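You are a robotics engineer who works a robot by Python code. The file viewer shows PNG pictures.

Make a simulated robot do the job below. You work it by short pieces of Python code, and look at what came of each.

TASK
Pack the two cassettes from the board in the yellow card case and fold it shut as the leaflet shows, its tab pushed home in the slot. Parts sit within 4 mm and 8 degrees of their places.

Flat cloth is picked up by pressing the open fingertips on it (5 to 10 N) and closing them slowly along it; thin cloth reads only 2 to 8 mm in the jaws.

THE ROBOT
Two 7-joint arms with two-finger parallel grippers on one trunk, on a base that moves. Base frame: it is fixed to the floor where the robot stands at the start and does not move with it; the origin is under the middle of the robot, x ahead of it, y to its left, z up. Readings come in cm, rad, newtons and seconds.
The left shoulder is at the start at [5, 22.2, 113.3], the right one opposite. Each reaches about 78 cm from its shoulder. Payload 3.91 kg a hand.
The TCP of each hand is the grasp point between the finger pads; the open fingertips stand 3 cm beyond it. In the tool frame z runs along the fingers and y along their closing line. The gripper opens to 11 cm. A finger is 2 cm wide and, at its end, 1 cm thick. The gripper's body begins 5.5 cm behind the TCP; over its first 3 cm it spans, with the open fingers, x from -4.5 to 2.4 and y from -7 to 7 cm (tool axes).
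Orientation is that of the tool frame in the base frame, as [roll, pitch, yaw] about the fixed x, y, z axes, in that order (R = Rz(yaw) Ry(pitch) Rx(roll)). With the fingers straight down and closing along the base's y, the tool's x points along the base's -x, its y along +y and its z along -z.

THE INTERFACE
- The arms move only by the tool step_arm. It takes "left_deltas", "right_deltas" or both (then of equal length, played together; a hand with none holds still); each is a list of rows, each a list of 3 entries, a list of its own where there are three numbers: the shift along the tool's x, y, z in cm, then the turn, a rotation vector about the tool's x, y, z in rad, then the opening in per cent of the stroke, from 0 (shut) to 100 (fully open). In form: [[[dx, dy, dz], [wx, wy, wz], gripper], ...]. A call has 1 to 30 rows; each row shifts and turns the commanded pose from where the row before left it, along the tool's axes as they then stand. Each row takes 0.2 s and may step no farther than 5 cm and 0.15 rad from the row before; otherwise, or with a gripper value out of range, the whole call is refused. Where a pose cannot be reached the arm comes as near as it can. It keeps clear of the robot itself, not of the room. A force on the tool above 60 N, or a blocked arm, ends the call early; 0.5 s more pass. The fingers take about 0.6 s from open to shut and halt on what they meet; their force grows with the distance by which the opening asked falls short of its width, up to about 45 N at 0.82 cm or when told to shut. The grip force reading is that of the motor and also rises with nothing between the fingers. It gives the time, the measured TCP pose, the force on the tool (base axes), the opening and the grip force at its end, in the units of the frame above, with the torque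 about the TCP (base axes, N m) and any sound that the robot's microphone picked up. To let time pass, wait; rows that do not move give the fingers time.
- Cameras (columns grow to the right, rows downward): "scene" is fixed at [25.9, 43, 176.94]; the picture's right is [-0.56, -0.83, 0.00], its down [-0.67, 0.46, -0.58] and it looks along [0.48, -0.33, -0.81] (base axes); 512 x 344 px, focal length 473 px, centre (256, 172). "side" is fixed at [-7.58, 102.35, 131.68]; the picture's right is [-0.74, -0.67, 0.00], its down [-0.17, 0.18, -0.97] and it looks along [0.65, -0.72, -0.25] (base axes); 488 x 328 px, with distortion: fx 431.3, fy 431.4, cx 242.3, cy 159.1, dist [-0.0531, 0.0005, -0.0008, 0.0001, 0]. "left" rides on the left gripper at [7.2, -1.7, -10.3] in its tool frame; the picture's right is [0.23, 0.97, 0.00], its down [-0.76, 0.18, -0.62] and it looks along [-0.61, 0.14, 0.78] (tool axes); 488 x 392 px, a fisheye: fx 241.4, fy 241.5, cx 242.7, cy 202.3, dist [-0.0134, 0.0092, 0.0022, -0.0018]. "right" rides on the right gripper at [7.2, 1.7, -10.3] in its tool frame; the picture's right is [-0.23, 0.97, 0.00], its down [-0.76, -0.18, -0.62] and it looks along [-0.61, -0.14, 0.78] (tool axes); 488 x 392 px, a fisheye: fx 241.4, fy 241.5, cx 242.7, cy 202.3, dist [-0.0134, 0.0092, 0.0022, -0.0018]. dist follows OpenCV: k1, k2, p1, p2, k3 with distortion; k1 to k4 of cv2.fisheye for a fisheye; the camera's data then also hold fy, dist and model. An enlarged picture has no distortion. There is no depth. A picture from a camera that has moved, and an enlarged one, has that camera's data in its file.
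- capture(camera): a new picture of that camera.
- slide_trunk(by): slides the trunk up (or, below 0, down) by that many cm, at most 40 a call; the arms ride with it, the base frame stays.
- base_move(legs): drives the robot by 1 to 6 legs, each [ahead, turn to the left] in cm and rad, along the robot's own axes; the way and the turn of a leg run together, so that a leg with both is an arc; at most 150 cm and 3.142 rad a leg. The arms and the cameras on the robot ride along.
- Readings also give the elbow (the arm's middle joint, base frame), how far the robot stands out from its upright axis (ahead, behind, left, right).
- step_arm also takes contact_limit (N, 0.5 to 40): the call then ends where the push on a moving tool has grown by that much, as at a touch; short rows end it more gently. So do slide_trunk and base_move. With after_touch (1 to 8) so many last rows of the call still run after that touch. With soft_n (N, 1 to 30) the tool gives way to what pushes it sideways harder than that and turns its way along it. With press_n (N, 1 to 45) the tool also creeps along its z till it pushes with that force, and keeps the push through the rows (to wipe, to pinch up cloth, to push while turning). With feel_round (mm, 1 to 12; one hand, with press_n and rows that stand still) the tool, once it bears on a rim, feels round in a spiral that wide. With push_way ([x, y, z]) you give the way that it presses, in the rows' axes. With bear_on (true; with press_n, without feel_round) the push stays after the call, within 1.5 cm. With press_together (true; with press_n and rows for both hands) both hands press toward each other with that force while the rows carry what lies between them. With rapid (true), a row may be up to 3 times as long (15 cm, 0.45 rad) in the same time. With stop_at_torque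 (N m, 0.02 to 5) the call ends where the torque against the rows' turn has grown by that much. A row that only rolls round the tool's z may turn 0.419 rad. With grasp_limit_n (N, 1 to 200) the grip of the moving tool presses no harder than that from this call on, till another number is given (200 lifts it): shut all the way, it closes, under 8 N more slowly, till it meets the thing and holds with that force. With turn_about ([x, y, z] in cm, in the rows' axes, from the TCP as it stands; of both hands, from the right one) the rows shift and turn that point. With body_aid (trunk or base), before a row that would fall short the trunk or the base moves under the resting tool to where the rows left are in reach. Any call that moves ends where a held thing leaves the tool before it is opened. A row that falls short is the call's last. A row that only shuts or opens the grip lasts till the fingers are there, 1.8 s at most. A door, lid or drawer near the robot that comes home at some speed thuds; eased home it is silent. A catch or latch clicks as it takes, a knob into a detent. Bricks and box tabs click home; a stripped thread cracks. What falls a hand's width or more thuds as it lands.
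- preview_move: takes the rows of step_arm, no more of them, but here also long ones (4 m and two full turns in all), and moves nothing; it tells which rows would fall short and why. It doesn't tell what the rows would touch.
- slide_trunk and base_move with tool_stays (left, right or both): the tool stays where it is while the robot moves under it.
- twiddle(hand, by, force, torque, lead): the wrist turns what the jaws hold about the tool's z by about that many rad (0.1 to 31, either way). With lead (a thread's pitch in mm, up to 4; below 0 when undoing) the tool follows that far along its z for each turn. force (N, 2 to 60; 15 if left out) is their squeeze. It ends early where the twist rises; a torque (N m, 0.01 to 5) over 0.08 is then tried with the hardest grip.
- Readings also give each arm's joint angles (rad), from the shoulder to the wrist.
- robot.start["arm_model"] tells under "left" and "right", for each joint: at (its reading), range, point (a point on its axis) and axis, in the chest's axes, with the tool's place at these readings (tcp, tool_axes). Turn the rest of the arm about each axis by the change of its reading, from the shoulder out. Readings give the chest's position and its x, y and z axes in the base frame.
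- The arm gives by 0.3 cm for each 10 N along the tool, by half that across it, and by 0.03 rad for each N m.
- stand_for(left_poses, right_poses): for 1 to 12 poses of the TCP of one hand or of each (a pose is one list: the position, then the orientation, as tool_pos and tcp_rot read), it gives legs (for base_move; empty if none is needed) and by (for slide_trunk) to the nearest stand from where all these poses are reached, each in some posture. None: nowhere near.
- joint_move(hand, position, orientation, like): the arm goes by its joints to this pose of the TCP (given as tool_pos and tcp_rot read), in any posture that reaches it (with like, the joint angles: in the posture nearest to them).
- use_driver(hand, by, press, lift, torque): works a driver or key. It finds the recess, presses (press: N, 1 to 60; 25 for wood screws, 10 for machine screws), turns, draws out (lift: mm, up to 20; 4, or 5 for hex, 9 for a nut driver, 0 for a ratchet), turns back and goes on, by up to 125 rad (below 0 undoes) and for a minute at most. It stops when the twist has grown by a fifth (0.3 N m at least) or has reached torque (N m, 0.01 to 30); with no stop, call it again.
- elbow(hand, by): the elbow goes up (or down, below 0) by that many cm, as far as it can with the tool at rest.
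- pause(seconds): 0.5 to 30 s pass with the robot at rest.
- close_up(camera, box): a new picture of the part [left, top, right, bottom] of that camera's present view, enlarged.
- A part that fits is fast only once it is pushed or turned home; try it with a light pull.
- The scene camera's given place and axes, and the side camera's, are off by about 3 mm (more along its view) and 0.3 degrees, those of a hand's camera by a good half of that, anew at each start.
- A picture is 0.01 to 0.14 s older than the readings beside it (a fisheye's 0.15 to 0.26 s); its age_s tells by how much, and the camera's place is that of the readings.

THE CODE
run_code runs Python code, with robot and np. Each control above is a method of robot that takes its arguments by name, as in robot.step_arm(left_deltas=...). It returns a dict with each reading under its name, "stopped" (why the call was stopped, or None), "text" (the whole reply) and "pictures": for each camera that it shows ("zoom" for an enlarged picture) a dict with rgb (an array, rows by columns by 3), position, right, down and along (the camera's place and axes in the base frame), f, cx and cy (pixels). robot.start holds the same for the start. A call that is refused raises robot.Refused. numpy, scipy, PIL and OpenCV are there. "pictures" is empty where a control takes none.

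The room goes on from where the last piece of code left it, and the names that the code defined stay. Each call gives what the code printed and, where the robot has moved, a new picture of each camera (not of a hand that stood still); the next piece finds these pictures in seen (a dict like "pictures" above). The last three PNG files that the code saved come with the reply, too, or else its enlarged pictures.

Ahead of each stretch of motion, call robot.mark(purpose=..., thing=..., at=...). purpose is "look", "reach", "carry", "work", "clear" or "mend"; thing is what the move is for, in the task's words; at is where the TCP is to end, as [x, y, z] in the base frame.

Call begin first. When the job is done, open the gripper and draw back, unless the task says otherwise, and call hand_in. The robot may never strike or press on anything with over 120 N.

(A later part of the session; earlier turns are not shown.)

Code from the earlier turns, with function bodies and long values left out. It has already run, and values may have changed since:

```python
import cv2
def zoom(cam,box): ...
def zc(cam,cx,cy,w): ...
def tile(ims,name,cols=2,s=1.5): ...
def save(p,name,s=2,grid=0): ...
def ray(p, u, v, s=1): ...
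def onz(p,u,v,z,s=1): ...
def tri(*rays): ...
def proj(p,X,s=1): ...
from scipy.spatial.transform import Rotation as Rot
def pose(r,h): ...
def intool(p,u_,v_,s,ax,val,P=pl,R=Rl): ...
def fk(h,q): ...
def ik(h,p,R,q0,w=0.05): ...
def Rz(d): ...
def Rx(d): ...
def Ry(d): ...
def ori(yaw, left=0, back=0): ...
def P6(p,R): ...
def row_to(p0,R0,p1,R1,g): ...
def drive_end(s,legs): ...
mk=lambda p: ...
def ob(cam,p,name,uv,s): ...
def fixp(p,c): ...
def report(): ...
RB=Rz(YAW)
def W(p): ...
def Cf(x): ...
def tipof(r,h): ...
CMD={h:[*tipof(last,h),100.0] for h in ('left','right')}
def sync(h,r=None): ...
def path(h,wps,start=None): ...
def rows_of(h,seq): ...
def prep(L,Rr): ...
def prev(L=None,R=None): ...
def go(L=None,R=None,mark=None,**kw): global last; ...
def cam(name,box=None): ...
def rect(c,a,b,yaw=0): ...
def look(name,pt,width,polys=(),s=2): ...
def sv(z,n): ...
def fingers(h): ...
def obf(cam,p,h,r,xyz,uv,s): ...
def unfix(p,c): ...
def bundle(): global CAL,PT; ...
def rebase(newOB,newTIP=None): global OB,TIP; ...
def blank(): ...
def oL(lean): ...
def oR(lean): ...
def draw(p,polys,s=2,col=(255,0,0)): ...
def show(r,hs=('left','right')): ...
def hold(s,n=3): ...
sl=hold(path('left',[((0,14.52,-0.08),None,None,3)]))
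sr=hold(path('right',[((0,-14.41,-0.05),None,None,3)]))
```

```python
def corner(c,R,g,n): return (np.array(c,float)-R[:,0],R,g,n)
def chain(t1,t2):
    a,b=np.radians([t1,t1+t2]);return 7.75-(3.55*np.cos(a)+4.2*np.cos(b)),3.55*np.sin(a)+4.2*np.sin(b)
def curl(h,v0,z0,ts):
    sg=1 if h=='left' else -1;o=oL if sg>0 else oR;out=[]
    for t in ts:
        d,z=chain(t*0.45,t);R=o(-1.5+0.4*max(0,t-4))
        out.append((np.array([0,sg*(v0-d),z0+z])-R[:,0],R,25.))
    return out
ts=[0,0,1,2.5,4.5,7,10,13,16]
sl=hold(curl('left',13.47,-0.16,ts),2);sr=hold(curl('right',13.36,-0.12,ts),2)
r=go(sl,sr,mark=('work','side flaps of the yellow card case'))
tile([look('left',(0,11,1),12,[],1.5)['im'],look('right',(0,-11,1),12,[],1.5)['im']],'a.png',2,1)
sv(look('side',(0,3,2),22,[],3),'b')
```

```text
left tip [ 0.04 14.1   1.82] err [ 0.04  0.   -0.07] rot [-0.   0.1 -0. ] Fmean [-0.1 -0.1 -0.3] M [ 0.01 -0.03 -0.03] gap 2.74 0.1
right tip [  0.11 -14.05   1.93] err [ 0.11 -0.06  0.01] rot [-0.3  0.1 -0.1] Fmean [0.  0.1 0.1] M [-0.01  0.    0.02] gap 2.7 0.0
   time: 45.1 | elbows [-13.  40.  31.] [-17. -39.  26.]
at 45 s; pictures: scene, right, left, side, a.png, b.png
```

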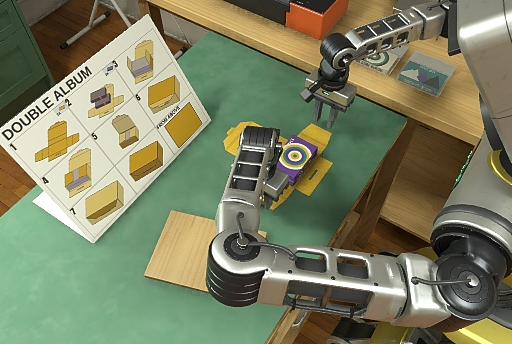

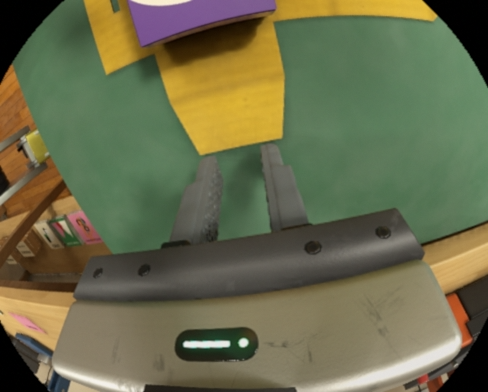

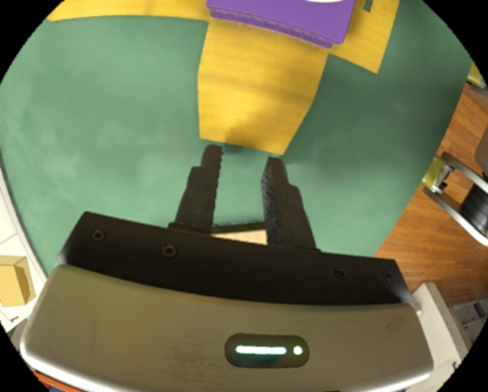

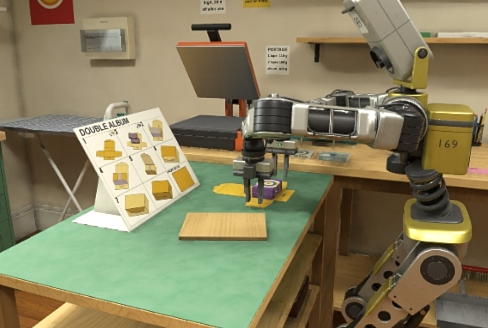

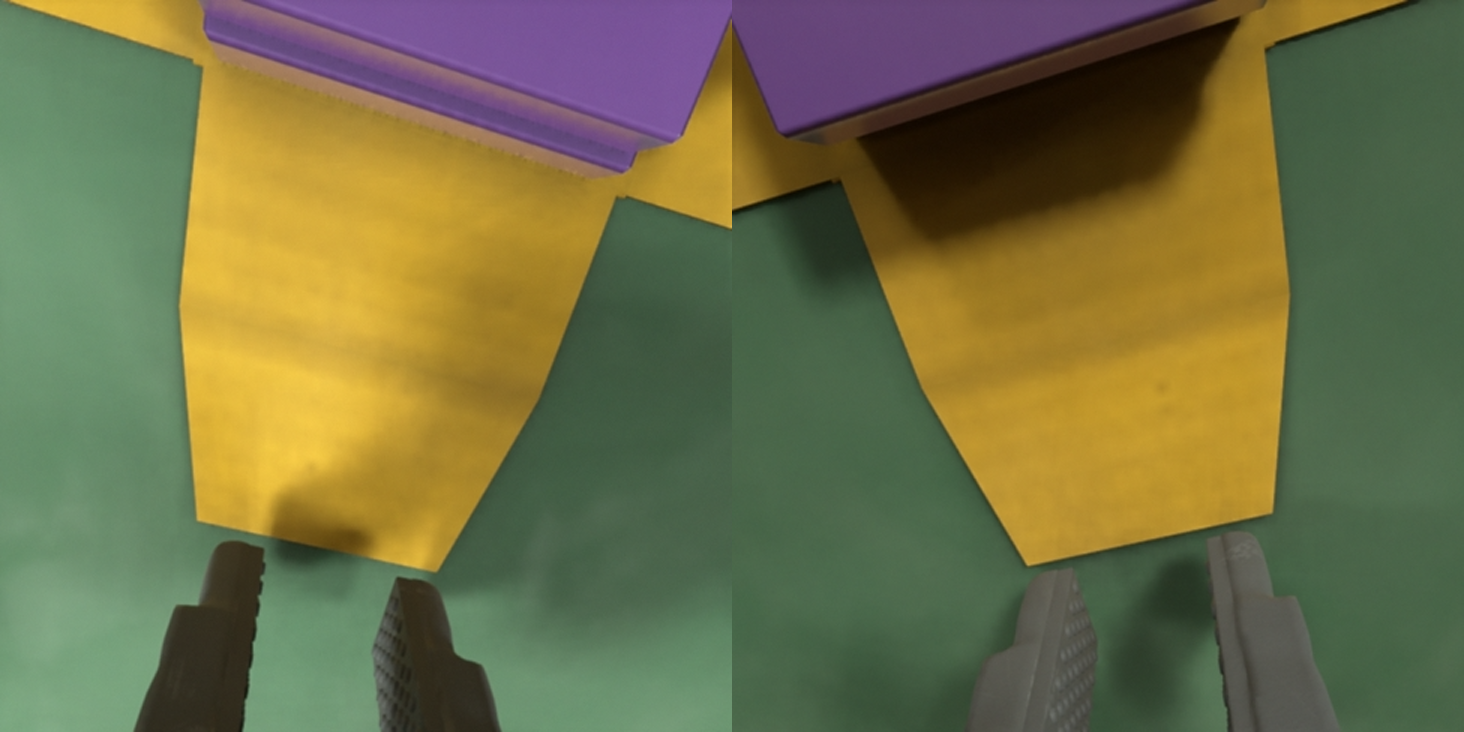

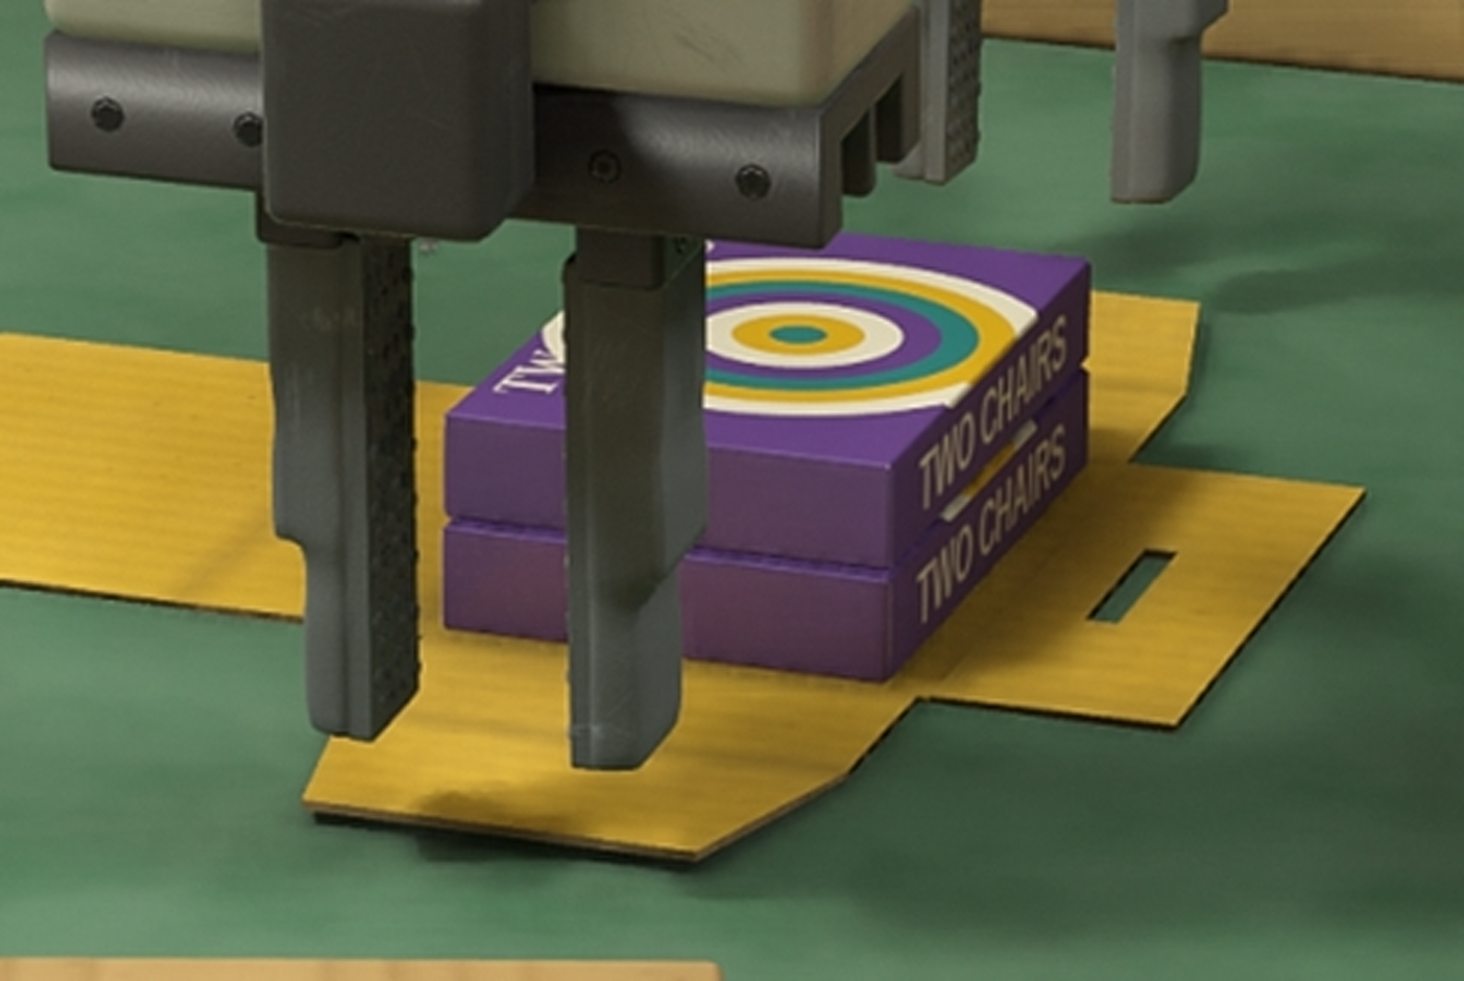

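```python
pol=blank()
za=look('side',(0,11.5,0.5),11,pol,3);sv(za,'a')
zb=look('scene',(0,-11,0.5),12,pol,2.5);sv(zb,'b')
zc_=look('side',(-3,-10,0.5),10,pol,3);sv(zc_,'c')
```

```text
at 45 s; pictures: a.png, b.png, c.png
```

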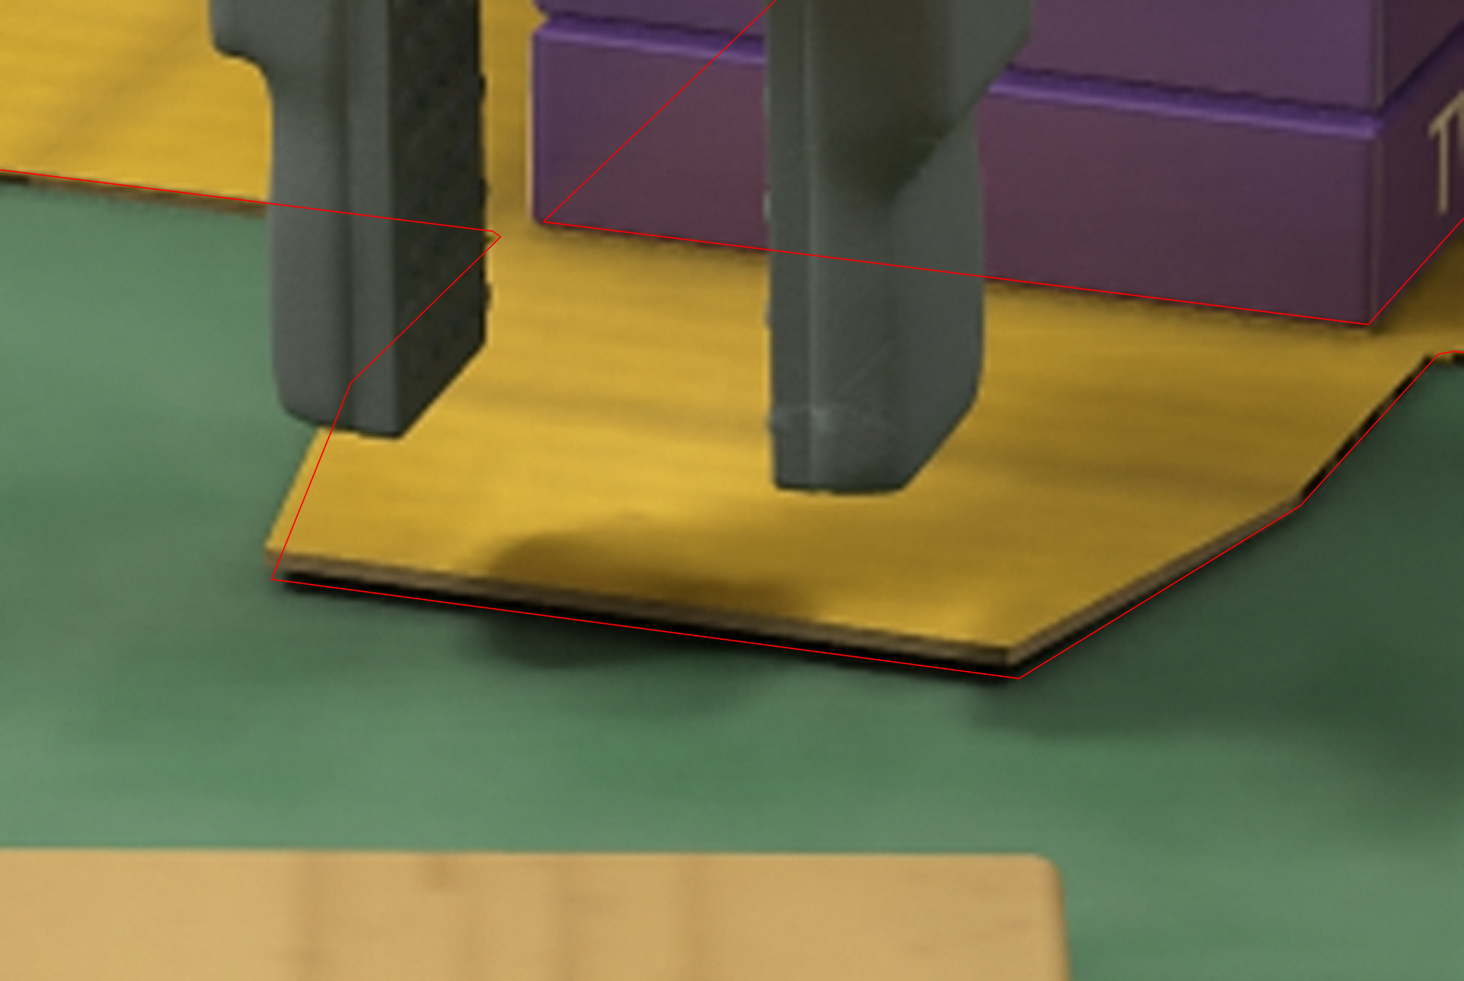

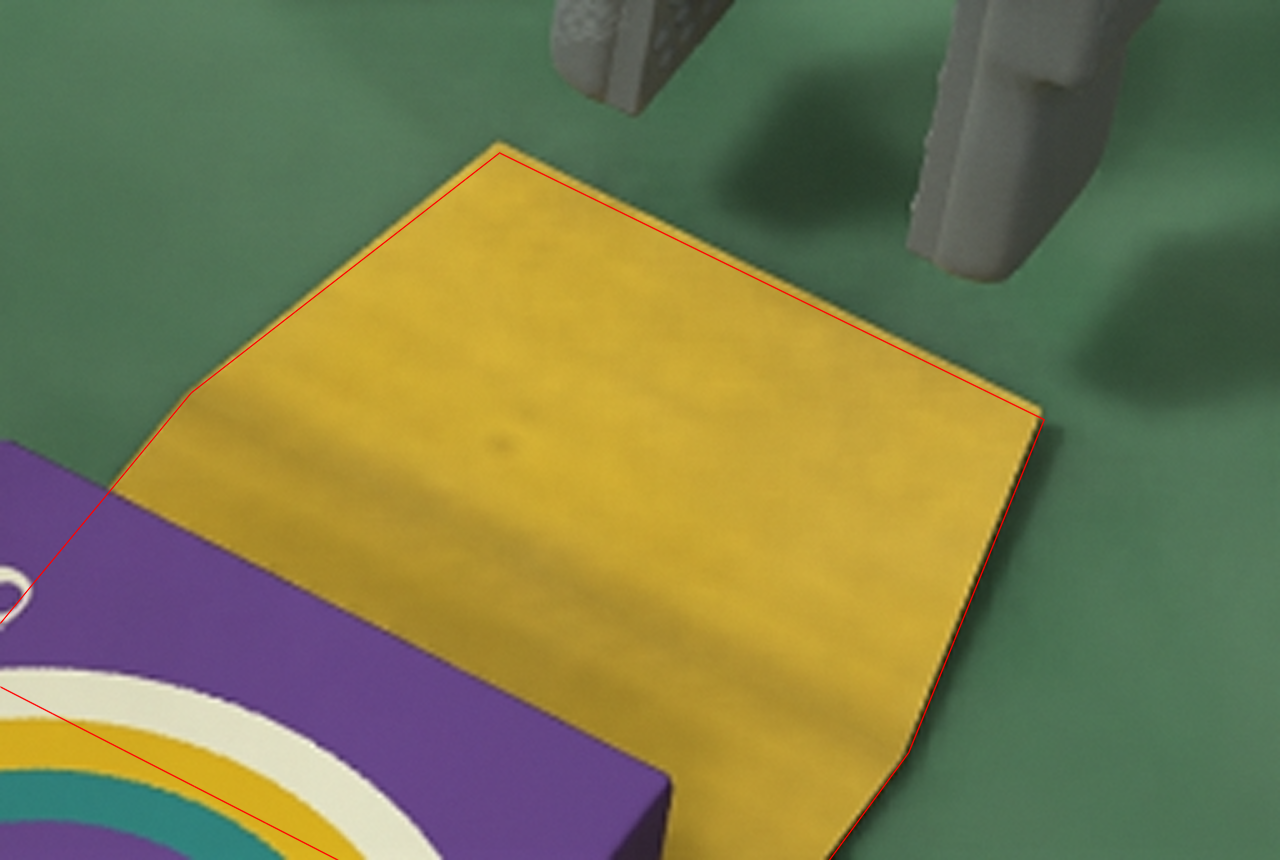

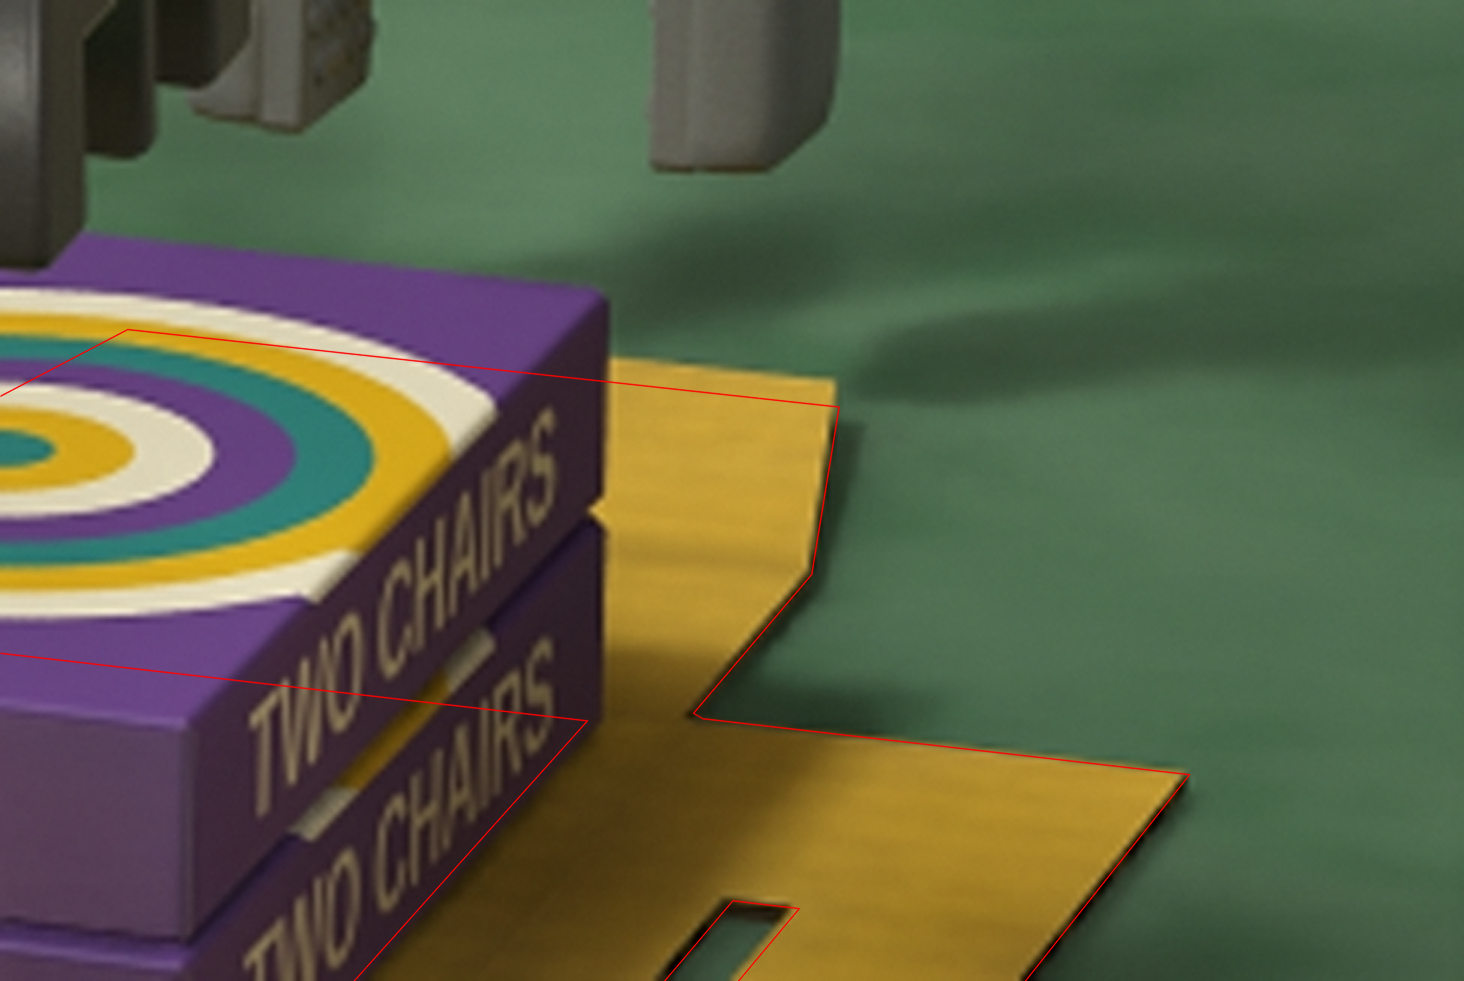

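```python
sl=path('left',[((0,14.85,1.0),oL(1),None,2),((0,14.8,-0.1),oL(0),None,3),((0,14.48,-0.14),None,None,2)])
sr=path('right',[((0,-14.8,1.0),oR(1),None,2),((0,-14.75,-0.08),oR(0),None,3),((0,-14.38,-0.11),None,None,2)])
r=go(hold(sl,2),hold(sr,2),mark=('mend','side flaps of the yellow card case'))
def curl(h,v0,z0,ts,k=0.25):
    sg=1 if h=='left' else -1;o=oL if sg>0 else oR;out=[]
    for t in ts:
        d,z=chain(t*k,t);R=o(0.5*max(0,t-2))
        out.append((np.array([0,sg*(v0-d),z0+z])-R[:,0]+0.22*R[:,2],R,25.))
    return out
ts=[3,5,8,12,16,20,25]
sl=hold(curl('left',13.45,-0.14,ts),2);sr=hold(curl('right',13.35,-0.11,ts),2)
r=go(sl,sr,mark=('work','side flaps of the yellow card case'))
tile([look('left',(0,11,1),12,[],1.5)['im'],look('right',(0,-11,1),12,[],1.5)['im']],'a.png',2,1)
sv(look('side',(0,3,2),22,blank(),3),'b')
```

```text
left tip [-0.05 14.63 -0.08] err [-0.05  0.15  0.06] rot [ 0.2 -0.1  0. ] Fmean [-0.3  3.6  3.2] M [ 0.05  0.02 -0.03] gap 2.73 0.0
right tip [  0.07 -14.39   0.03] err [ 0.07 -0.01  0.14] rot [-0.1  0.1 -0.2] Fmean [ 0.4 -2.1  0.4] M [-0.04 -0.   -0.04] gap 2.7 0.3
   time: 47.0 | elbows [-12.  39.  31.] [-16. -38.  25.]
left tip [-0.03 13.75  1.98] err [-0.03 -0.   -0.03] rot [ 0.3 -0.2  0.2] Fmean [-0.4  1.7  0.3] M [ 0.05  0.02 -0.02] gap 2.74 0.1
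right tip [ -0.01 -13.73   2.14] err [-0.01 -0.07  0.1 ] rot [-0.2 -0.  -0.2] Fmean [-0.1 -1.6  0.6] M [-0.   -0.01  0.  ] gap 2.7 0.2
   time: 49.1 | elbows [-15.  42.  30.] [-19. -40.  25.]
at 49 s; pictures: scene, right, left, side, a.png, b.png
```

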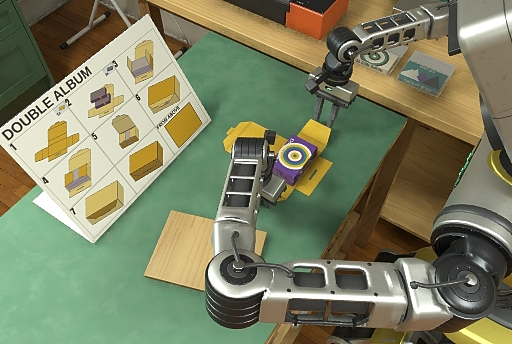

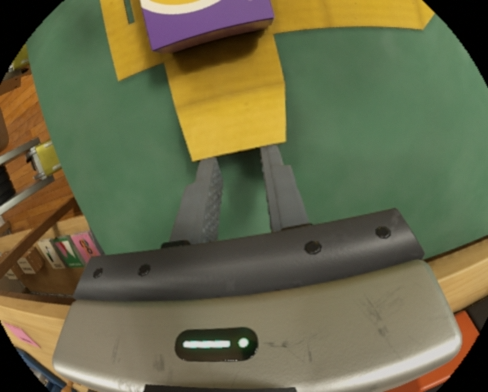

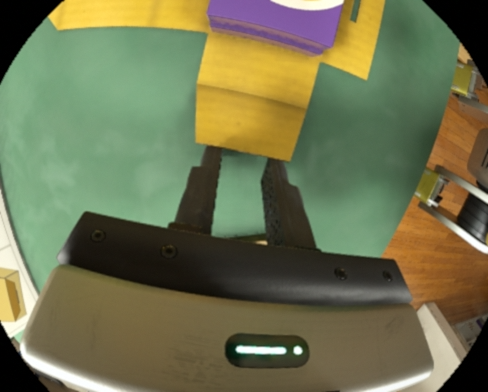

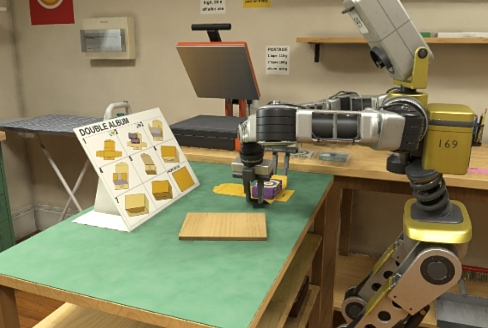

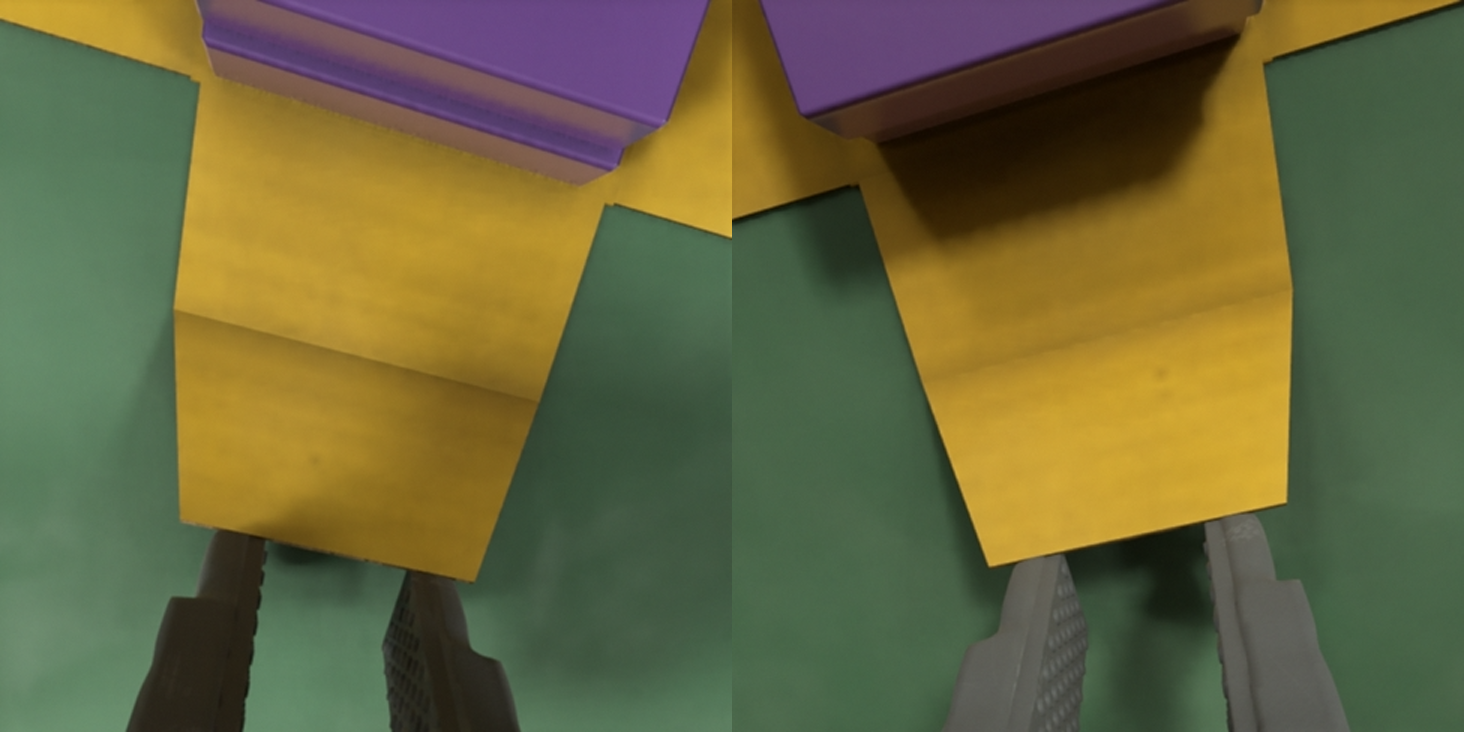

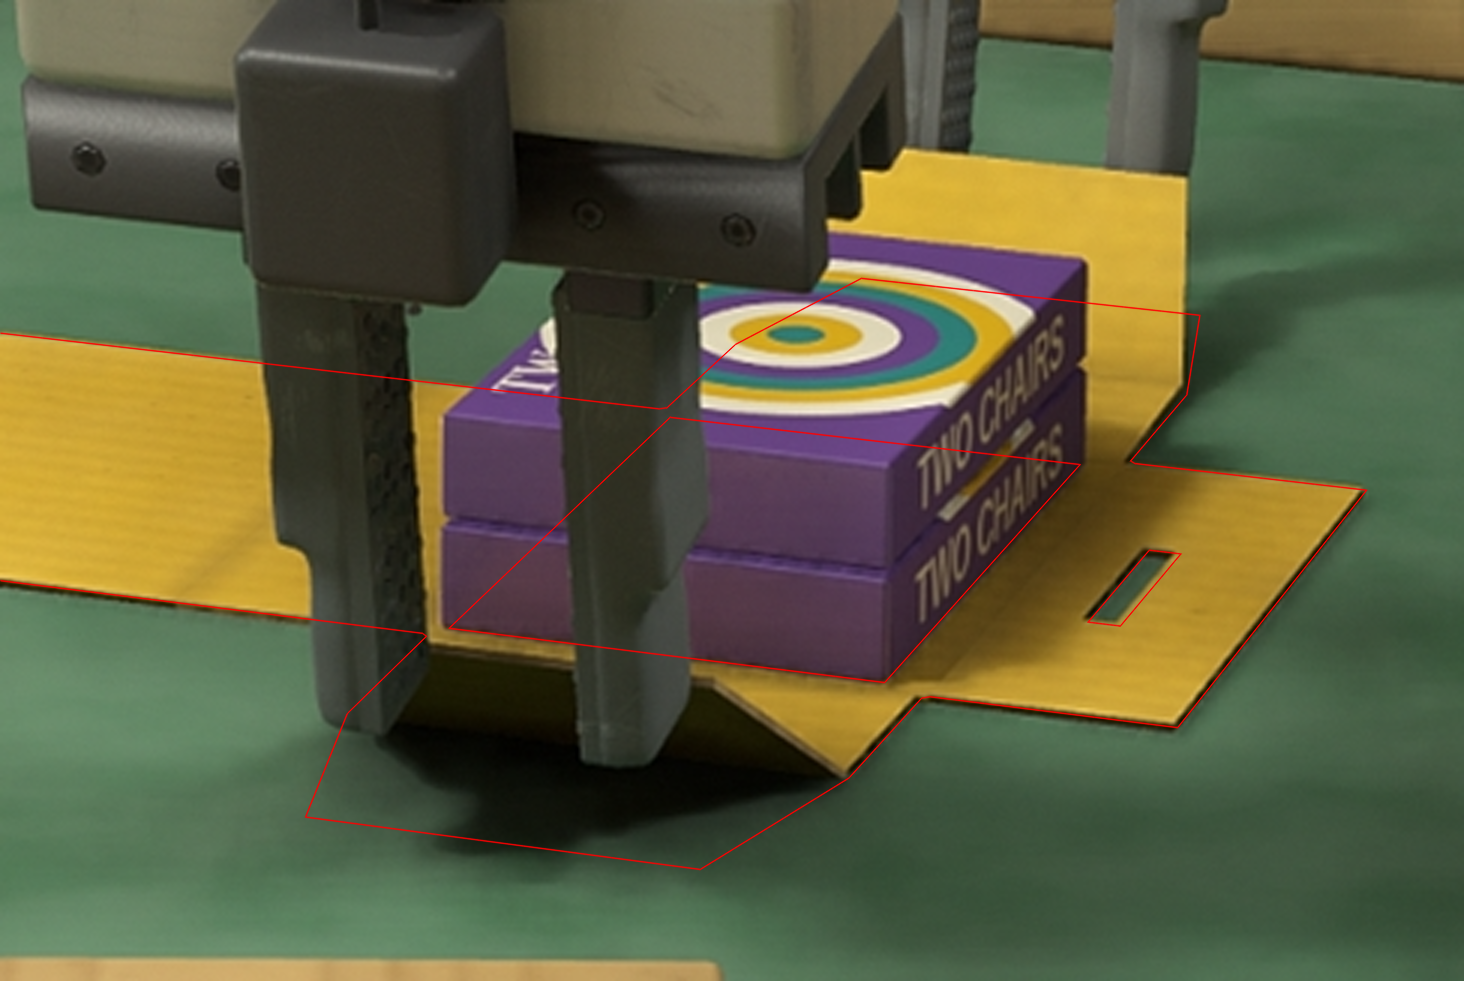

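```python
def polar(h,wps,c=(5.8,0.06),g=None):
    sg=1 if h=='left' else -1;o=oL if sg>0 else oR
    return [corner((0,0.05+sg*(c[0]+r_*np.cos(np.radians(a))),c[1]+r_*np.sin(np.radians(a))),o(l),g,n) for a,r_,l,n in wps]
w=[(25,7.2,13,3),(35,7.1,15,3),(48,6.95,17,3),(62,6.85,20,3)]
sl=path('left',polar('left',w));sr=path('right',polar('right',w))
if 'every' in prev(sl,sr):
    r=go(sl,sr,mark=('work','side walls of the yellow card case'))
    tile([look('left',(0,8,3),12,[],1.5)['im'],look('right',(0,-8,3),12,[],1.5)['im']],'a.png',2,1)
    sv(look('side',(0,1,4),24,blank(),3),'b')
```

```text
preview: every row is in reach
left tip [-0.04  9.89  5.89] err [-0.04 -0.12  0.12] rot [ 0.1  0.3 -0.1] F [0.1 0.4 0.1] M [ 0.04 -0.01 -0.01] gap 2.74 0.6
right tip [  0.12 -10.04   5.93] err [ 0.12 -0.13  0.17] rot [ 0.1 -0.   0.1] F [ 0.5  0.  -0.2] M [0.01 0.07 0.  ] gap 2.7 0.0
   time: 52.0 | elbows [-15.  42.  31.] [-18. -40.  26.]
at 52 s; pictures: scene, right, left, side, a.png, b.png
```

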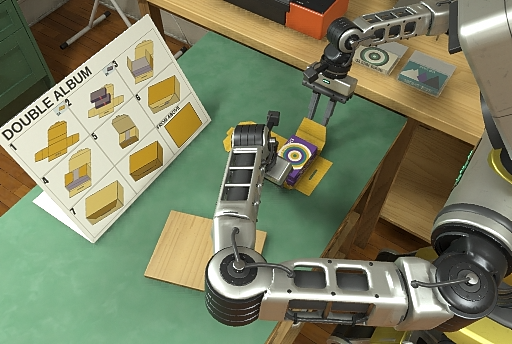

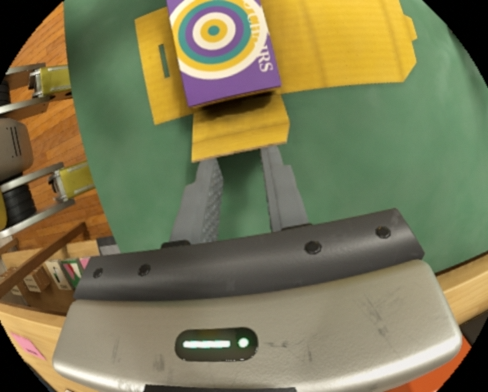

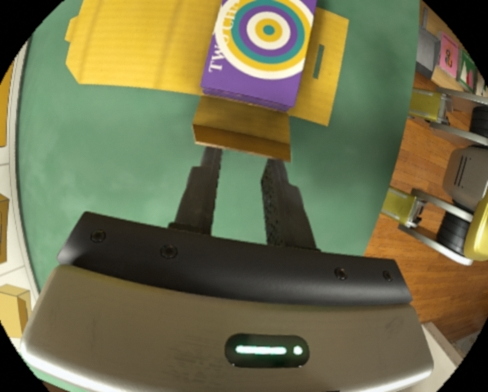

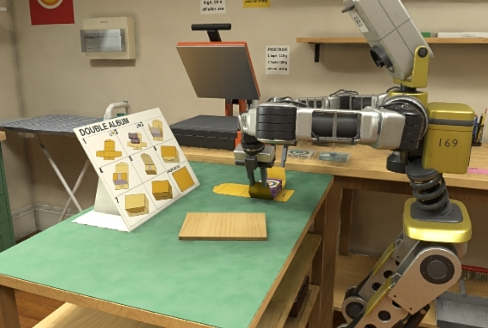

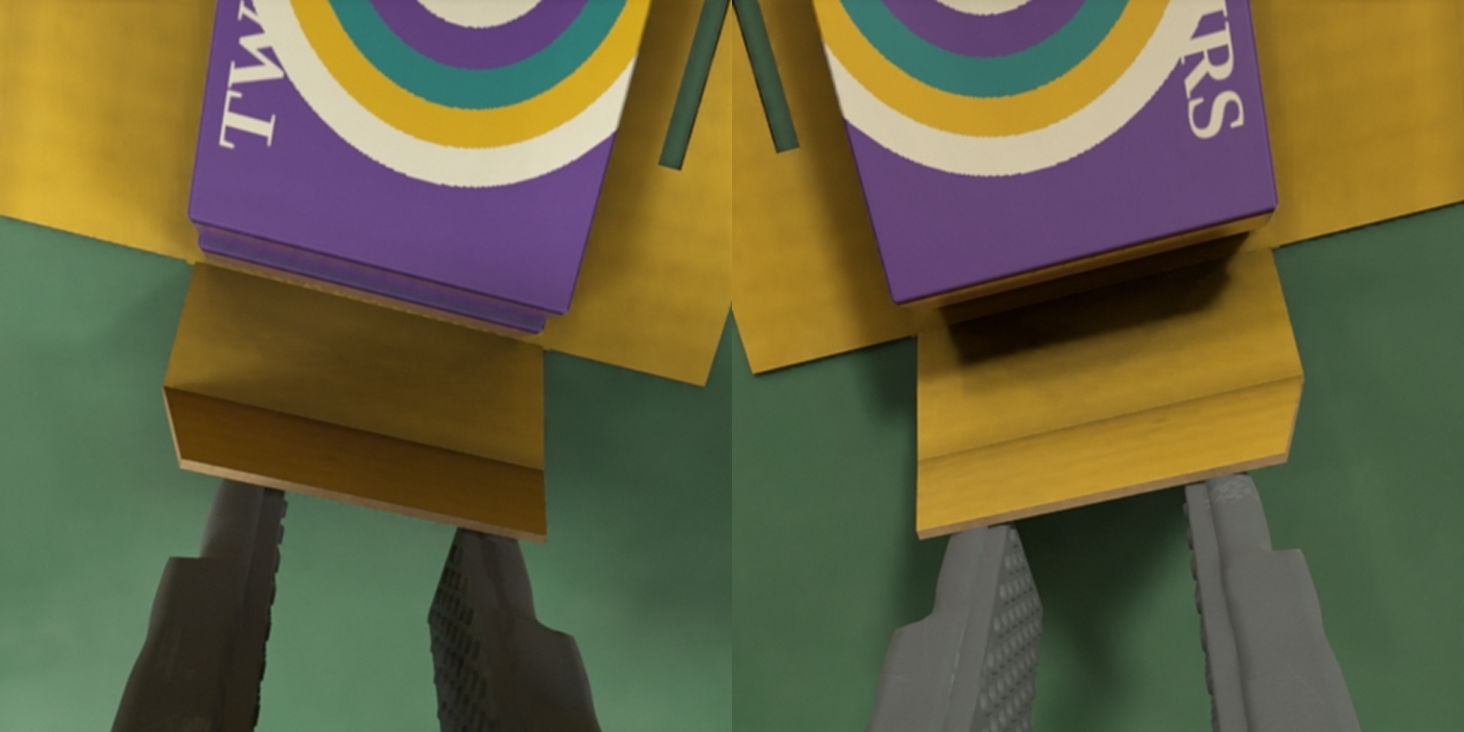

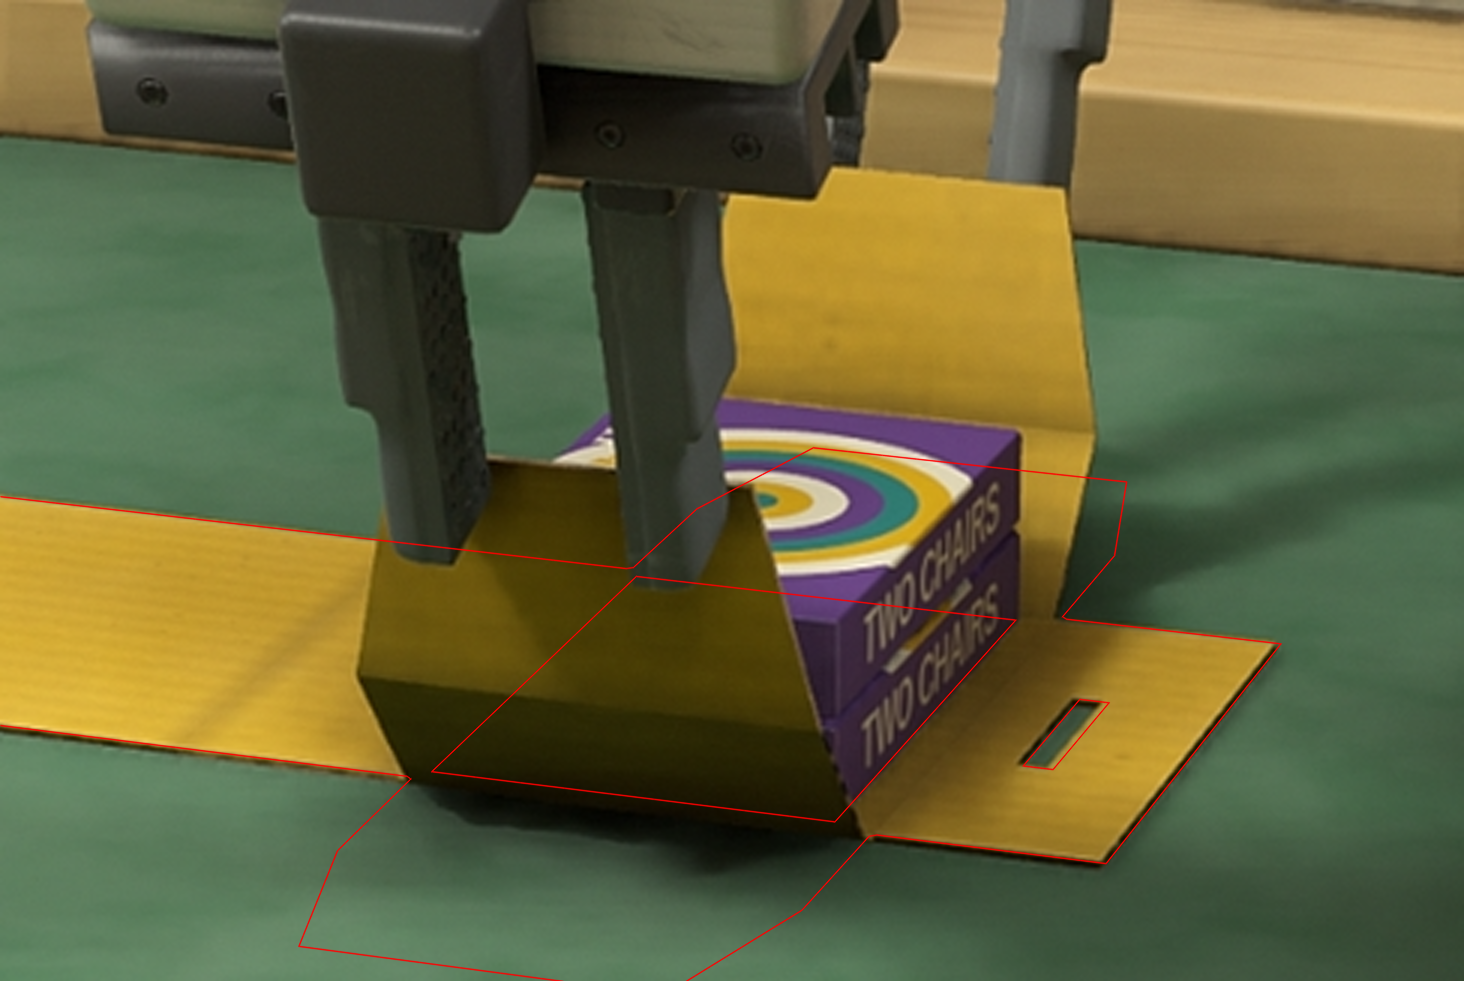

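```python
w=[(80,6.75,24,3),(100,6.65,30,4),(119,6.5,36,4)]
sl=hold(path('left',polar('left',w)),2);sr=hold(path('right',polar('right',w)),2)
if 'every' in prev(sl,sr):
    r=go(sl,sr,mark=('work','side walls of the yellow card case'))
    tile([look('left',(0,0,4),16,[],1.5)['im'],look('right',(0,0,4),16,[],1.5)['im']],'a.png',2,1)
    sv(look('side',(0,1,4),24,blank(),3),'b')
```

```text
preview: every row is in reach
left tip [-0.06  3.41  5.29] err [-0.06 -0.09  0.13] rot [0.2 0.1 0. ] Fmean [0.5 1.  0.9] M [ 0.   -0.04  0.01] gap 2.74 0.3
right tip [ 0.18 -3.47  5.16] err [ 0.18 -0.07  0.  ] rot [-0.1  0.2  0.1] Fmean [-0.2 -0.5  0.5] M [ 0.03 -0.06 -0.05] gap 2.7 0.1
   time: 54.7 | elbows [-14.  42.  27.] [-17. -39.  22.]
at 55 s; pictures: scene, right, left, side, a.png, b.png
```

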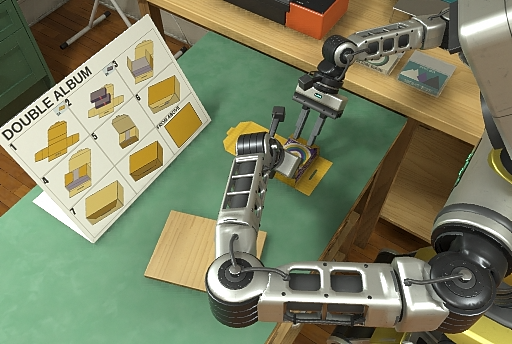

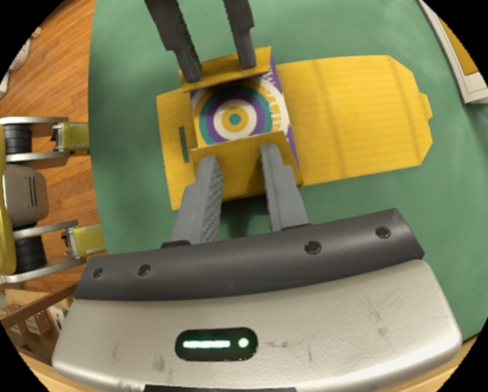

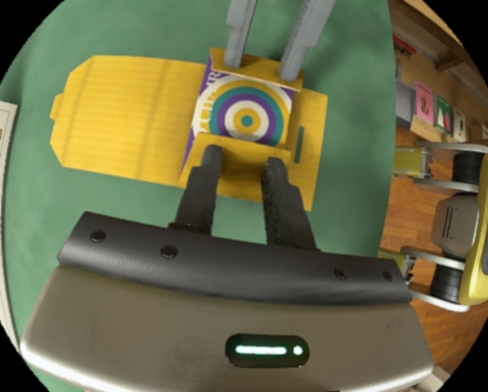

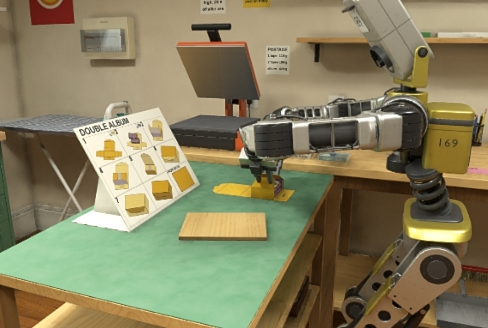

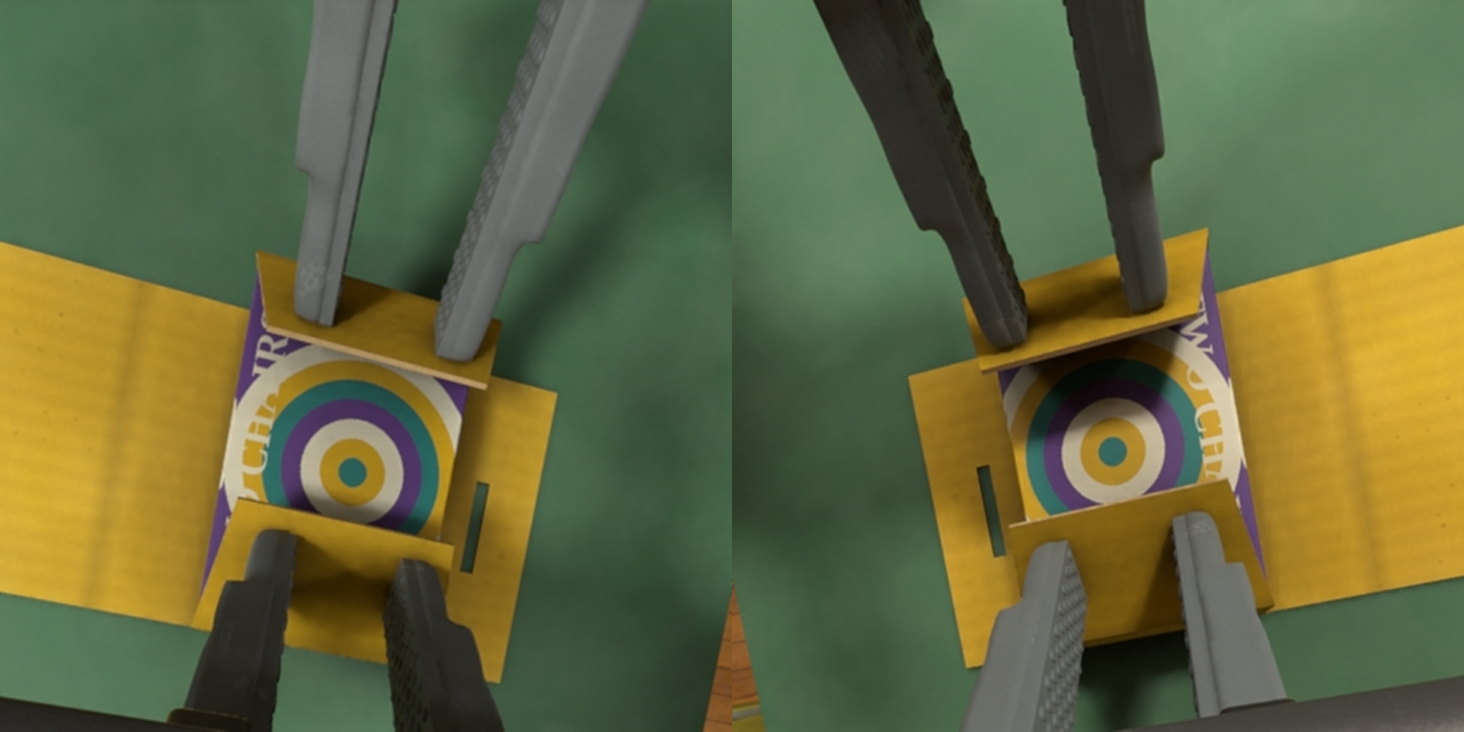

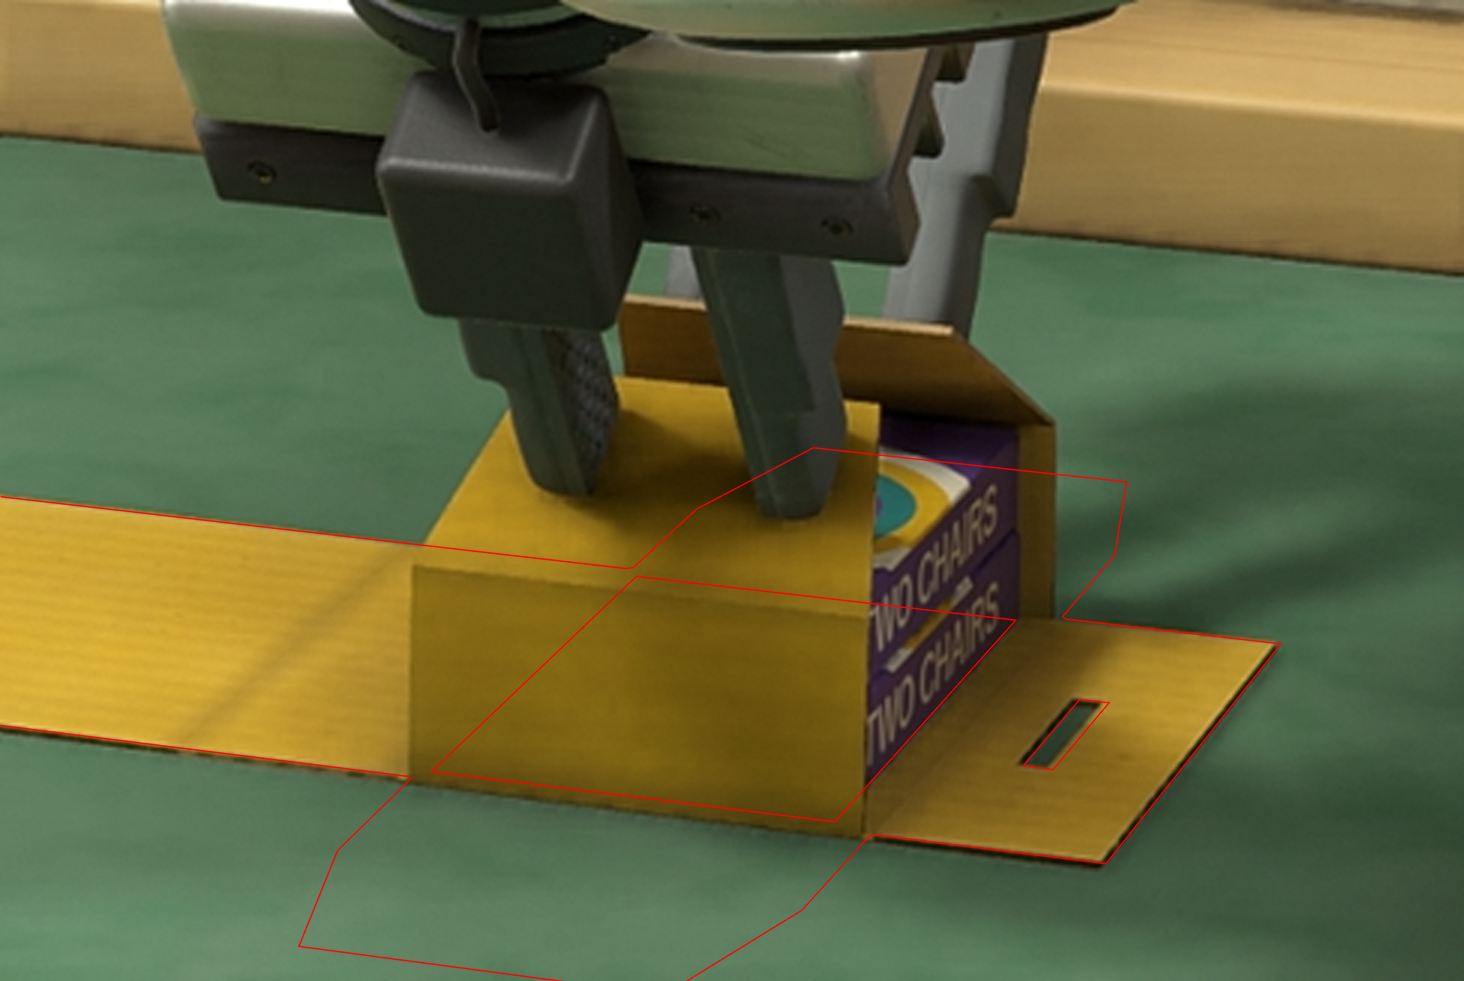

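```python
def heel(c,R,g,n): return (np.array(c,float)+R[:,0],R,g,n)   # c = the finger's lower (-x) corner
sl=hold(path('left',[heel((0,3.9,4.15),oL(39),None,2),heel((0,3.62,3.55),oL(42),None,3)]),3)
sr=hold(path('right',[heel((0,-3.8,4.15),oR(39),None,2),heel((0,-3.52,3.57),oR(42),None,3)]),3)
if 'every' in prev(sl,sr):
    r=go(sl,sr,mark=('work','side flaps of the yellow card case'))
    tile([look('left',(0,0,4),16,[rect((0,0,3.7),7.6,11.7)],1.5)['im'],look('right',(0,0,4),16,[rect((0,0,3.7),7.6,11.7)],1.5)['im']],'a.png',2,1)
    sv(look('side',(0,1,3),20,blank()+[rect((0,0,3.7),7.6,11.7)],3),'b')
```

```text
preview: every row is in reach
left tip [-0.06  2.86  4.35] err [-0.06 -0.01  0.13] rot [-0.2  0.  -0.1] Fmean [-1.1  0.5  1.8] M [ 0.01  0.04 -0.03] gap 2.73 0.1
right tip [-0.  -2.7  4.4] err [-0.    0.08  0.16] rot [ 0.2  0.  -0. ] Fmean [ 0.3 -0.3  2.2] M [ 0.02 -0.01  0.01] gap 2.7 0.1
   time: 56.4 | elbows [-15.  42.  25.] [-19. -39.  21.]
at 56 s; pictures: scene, right, left, side, a.png, b.png
```

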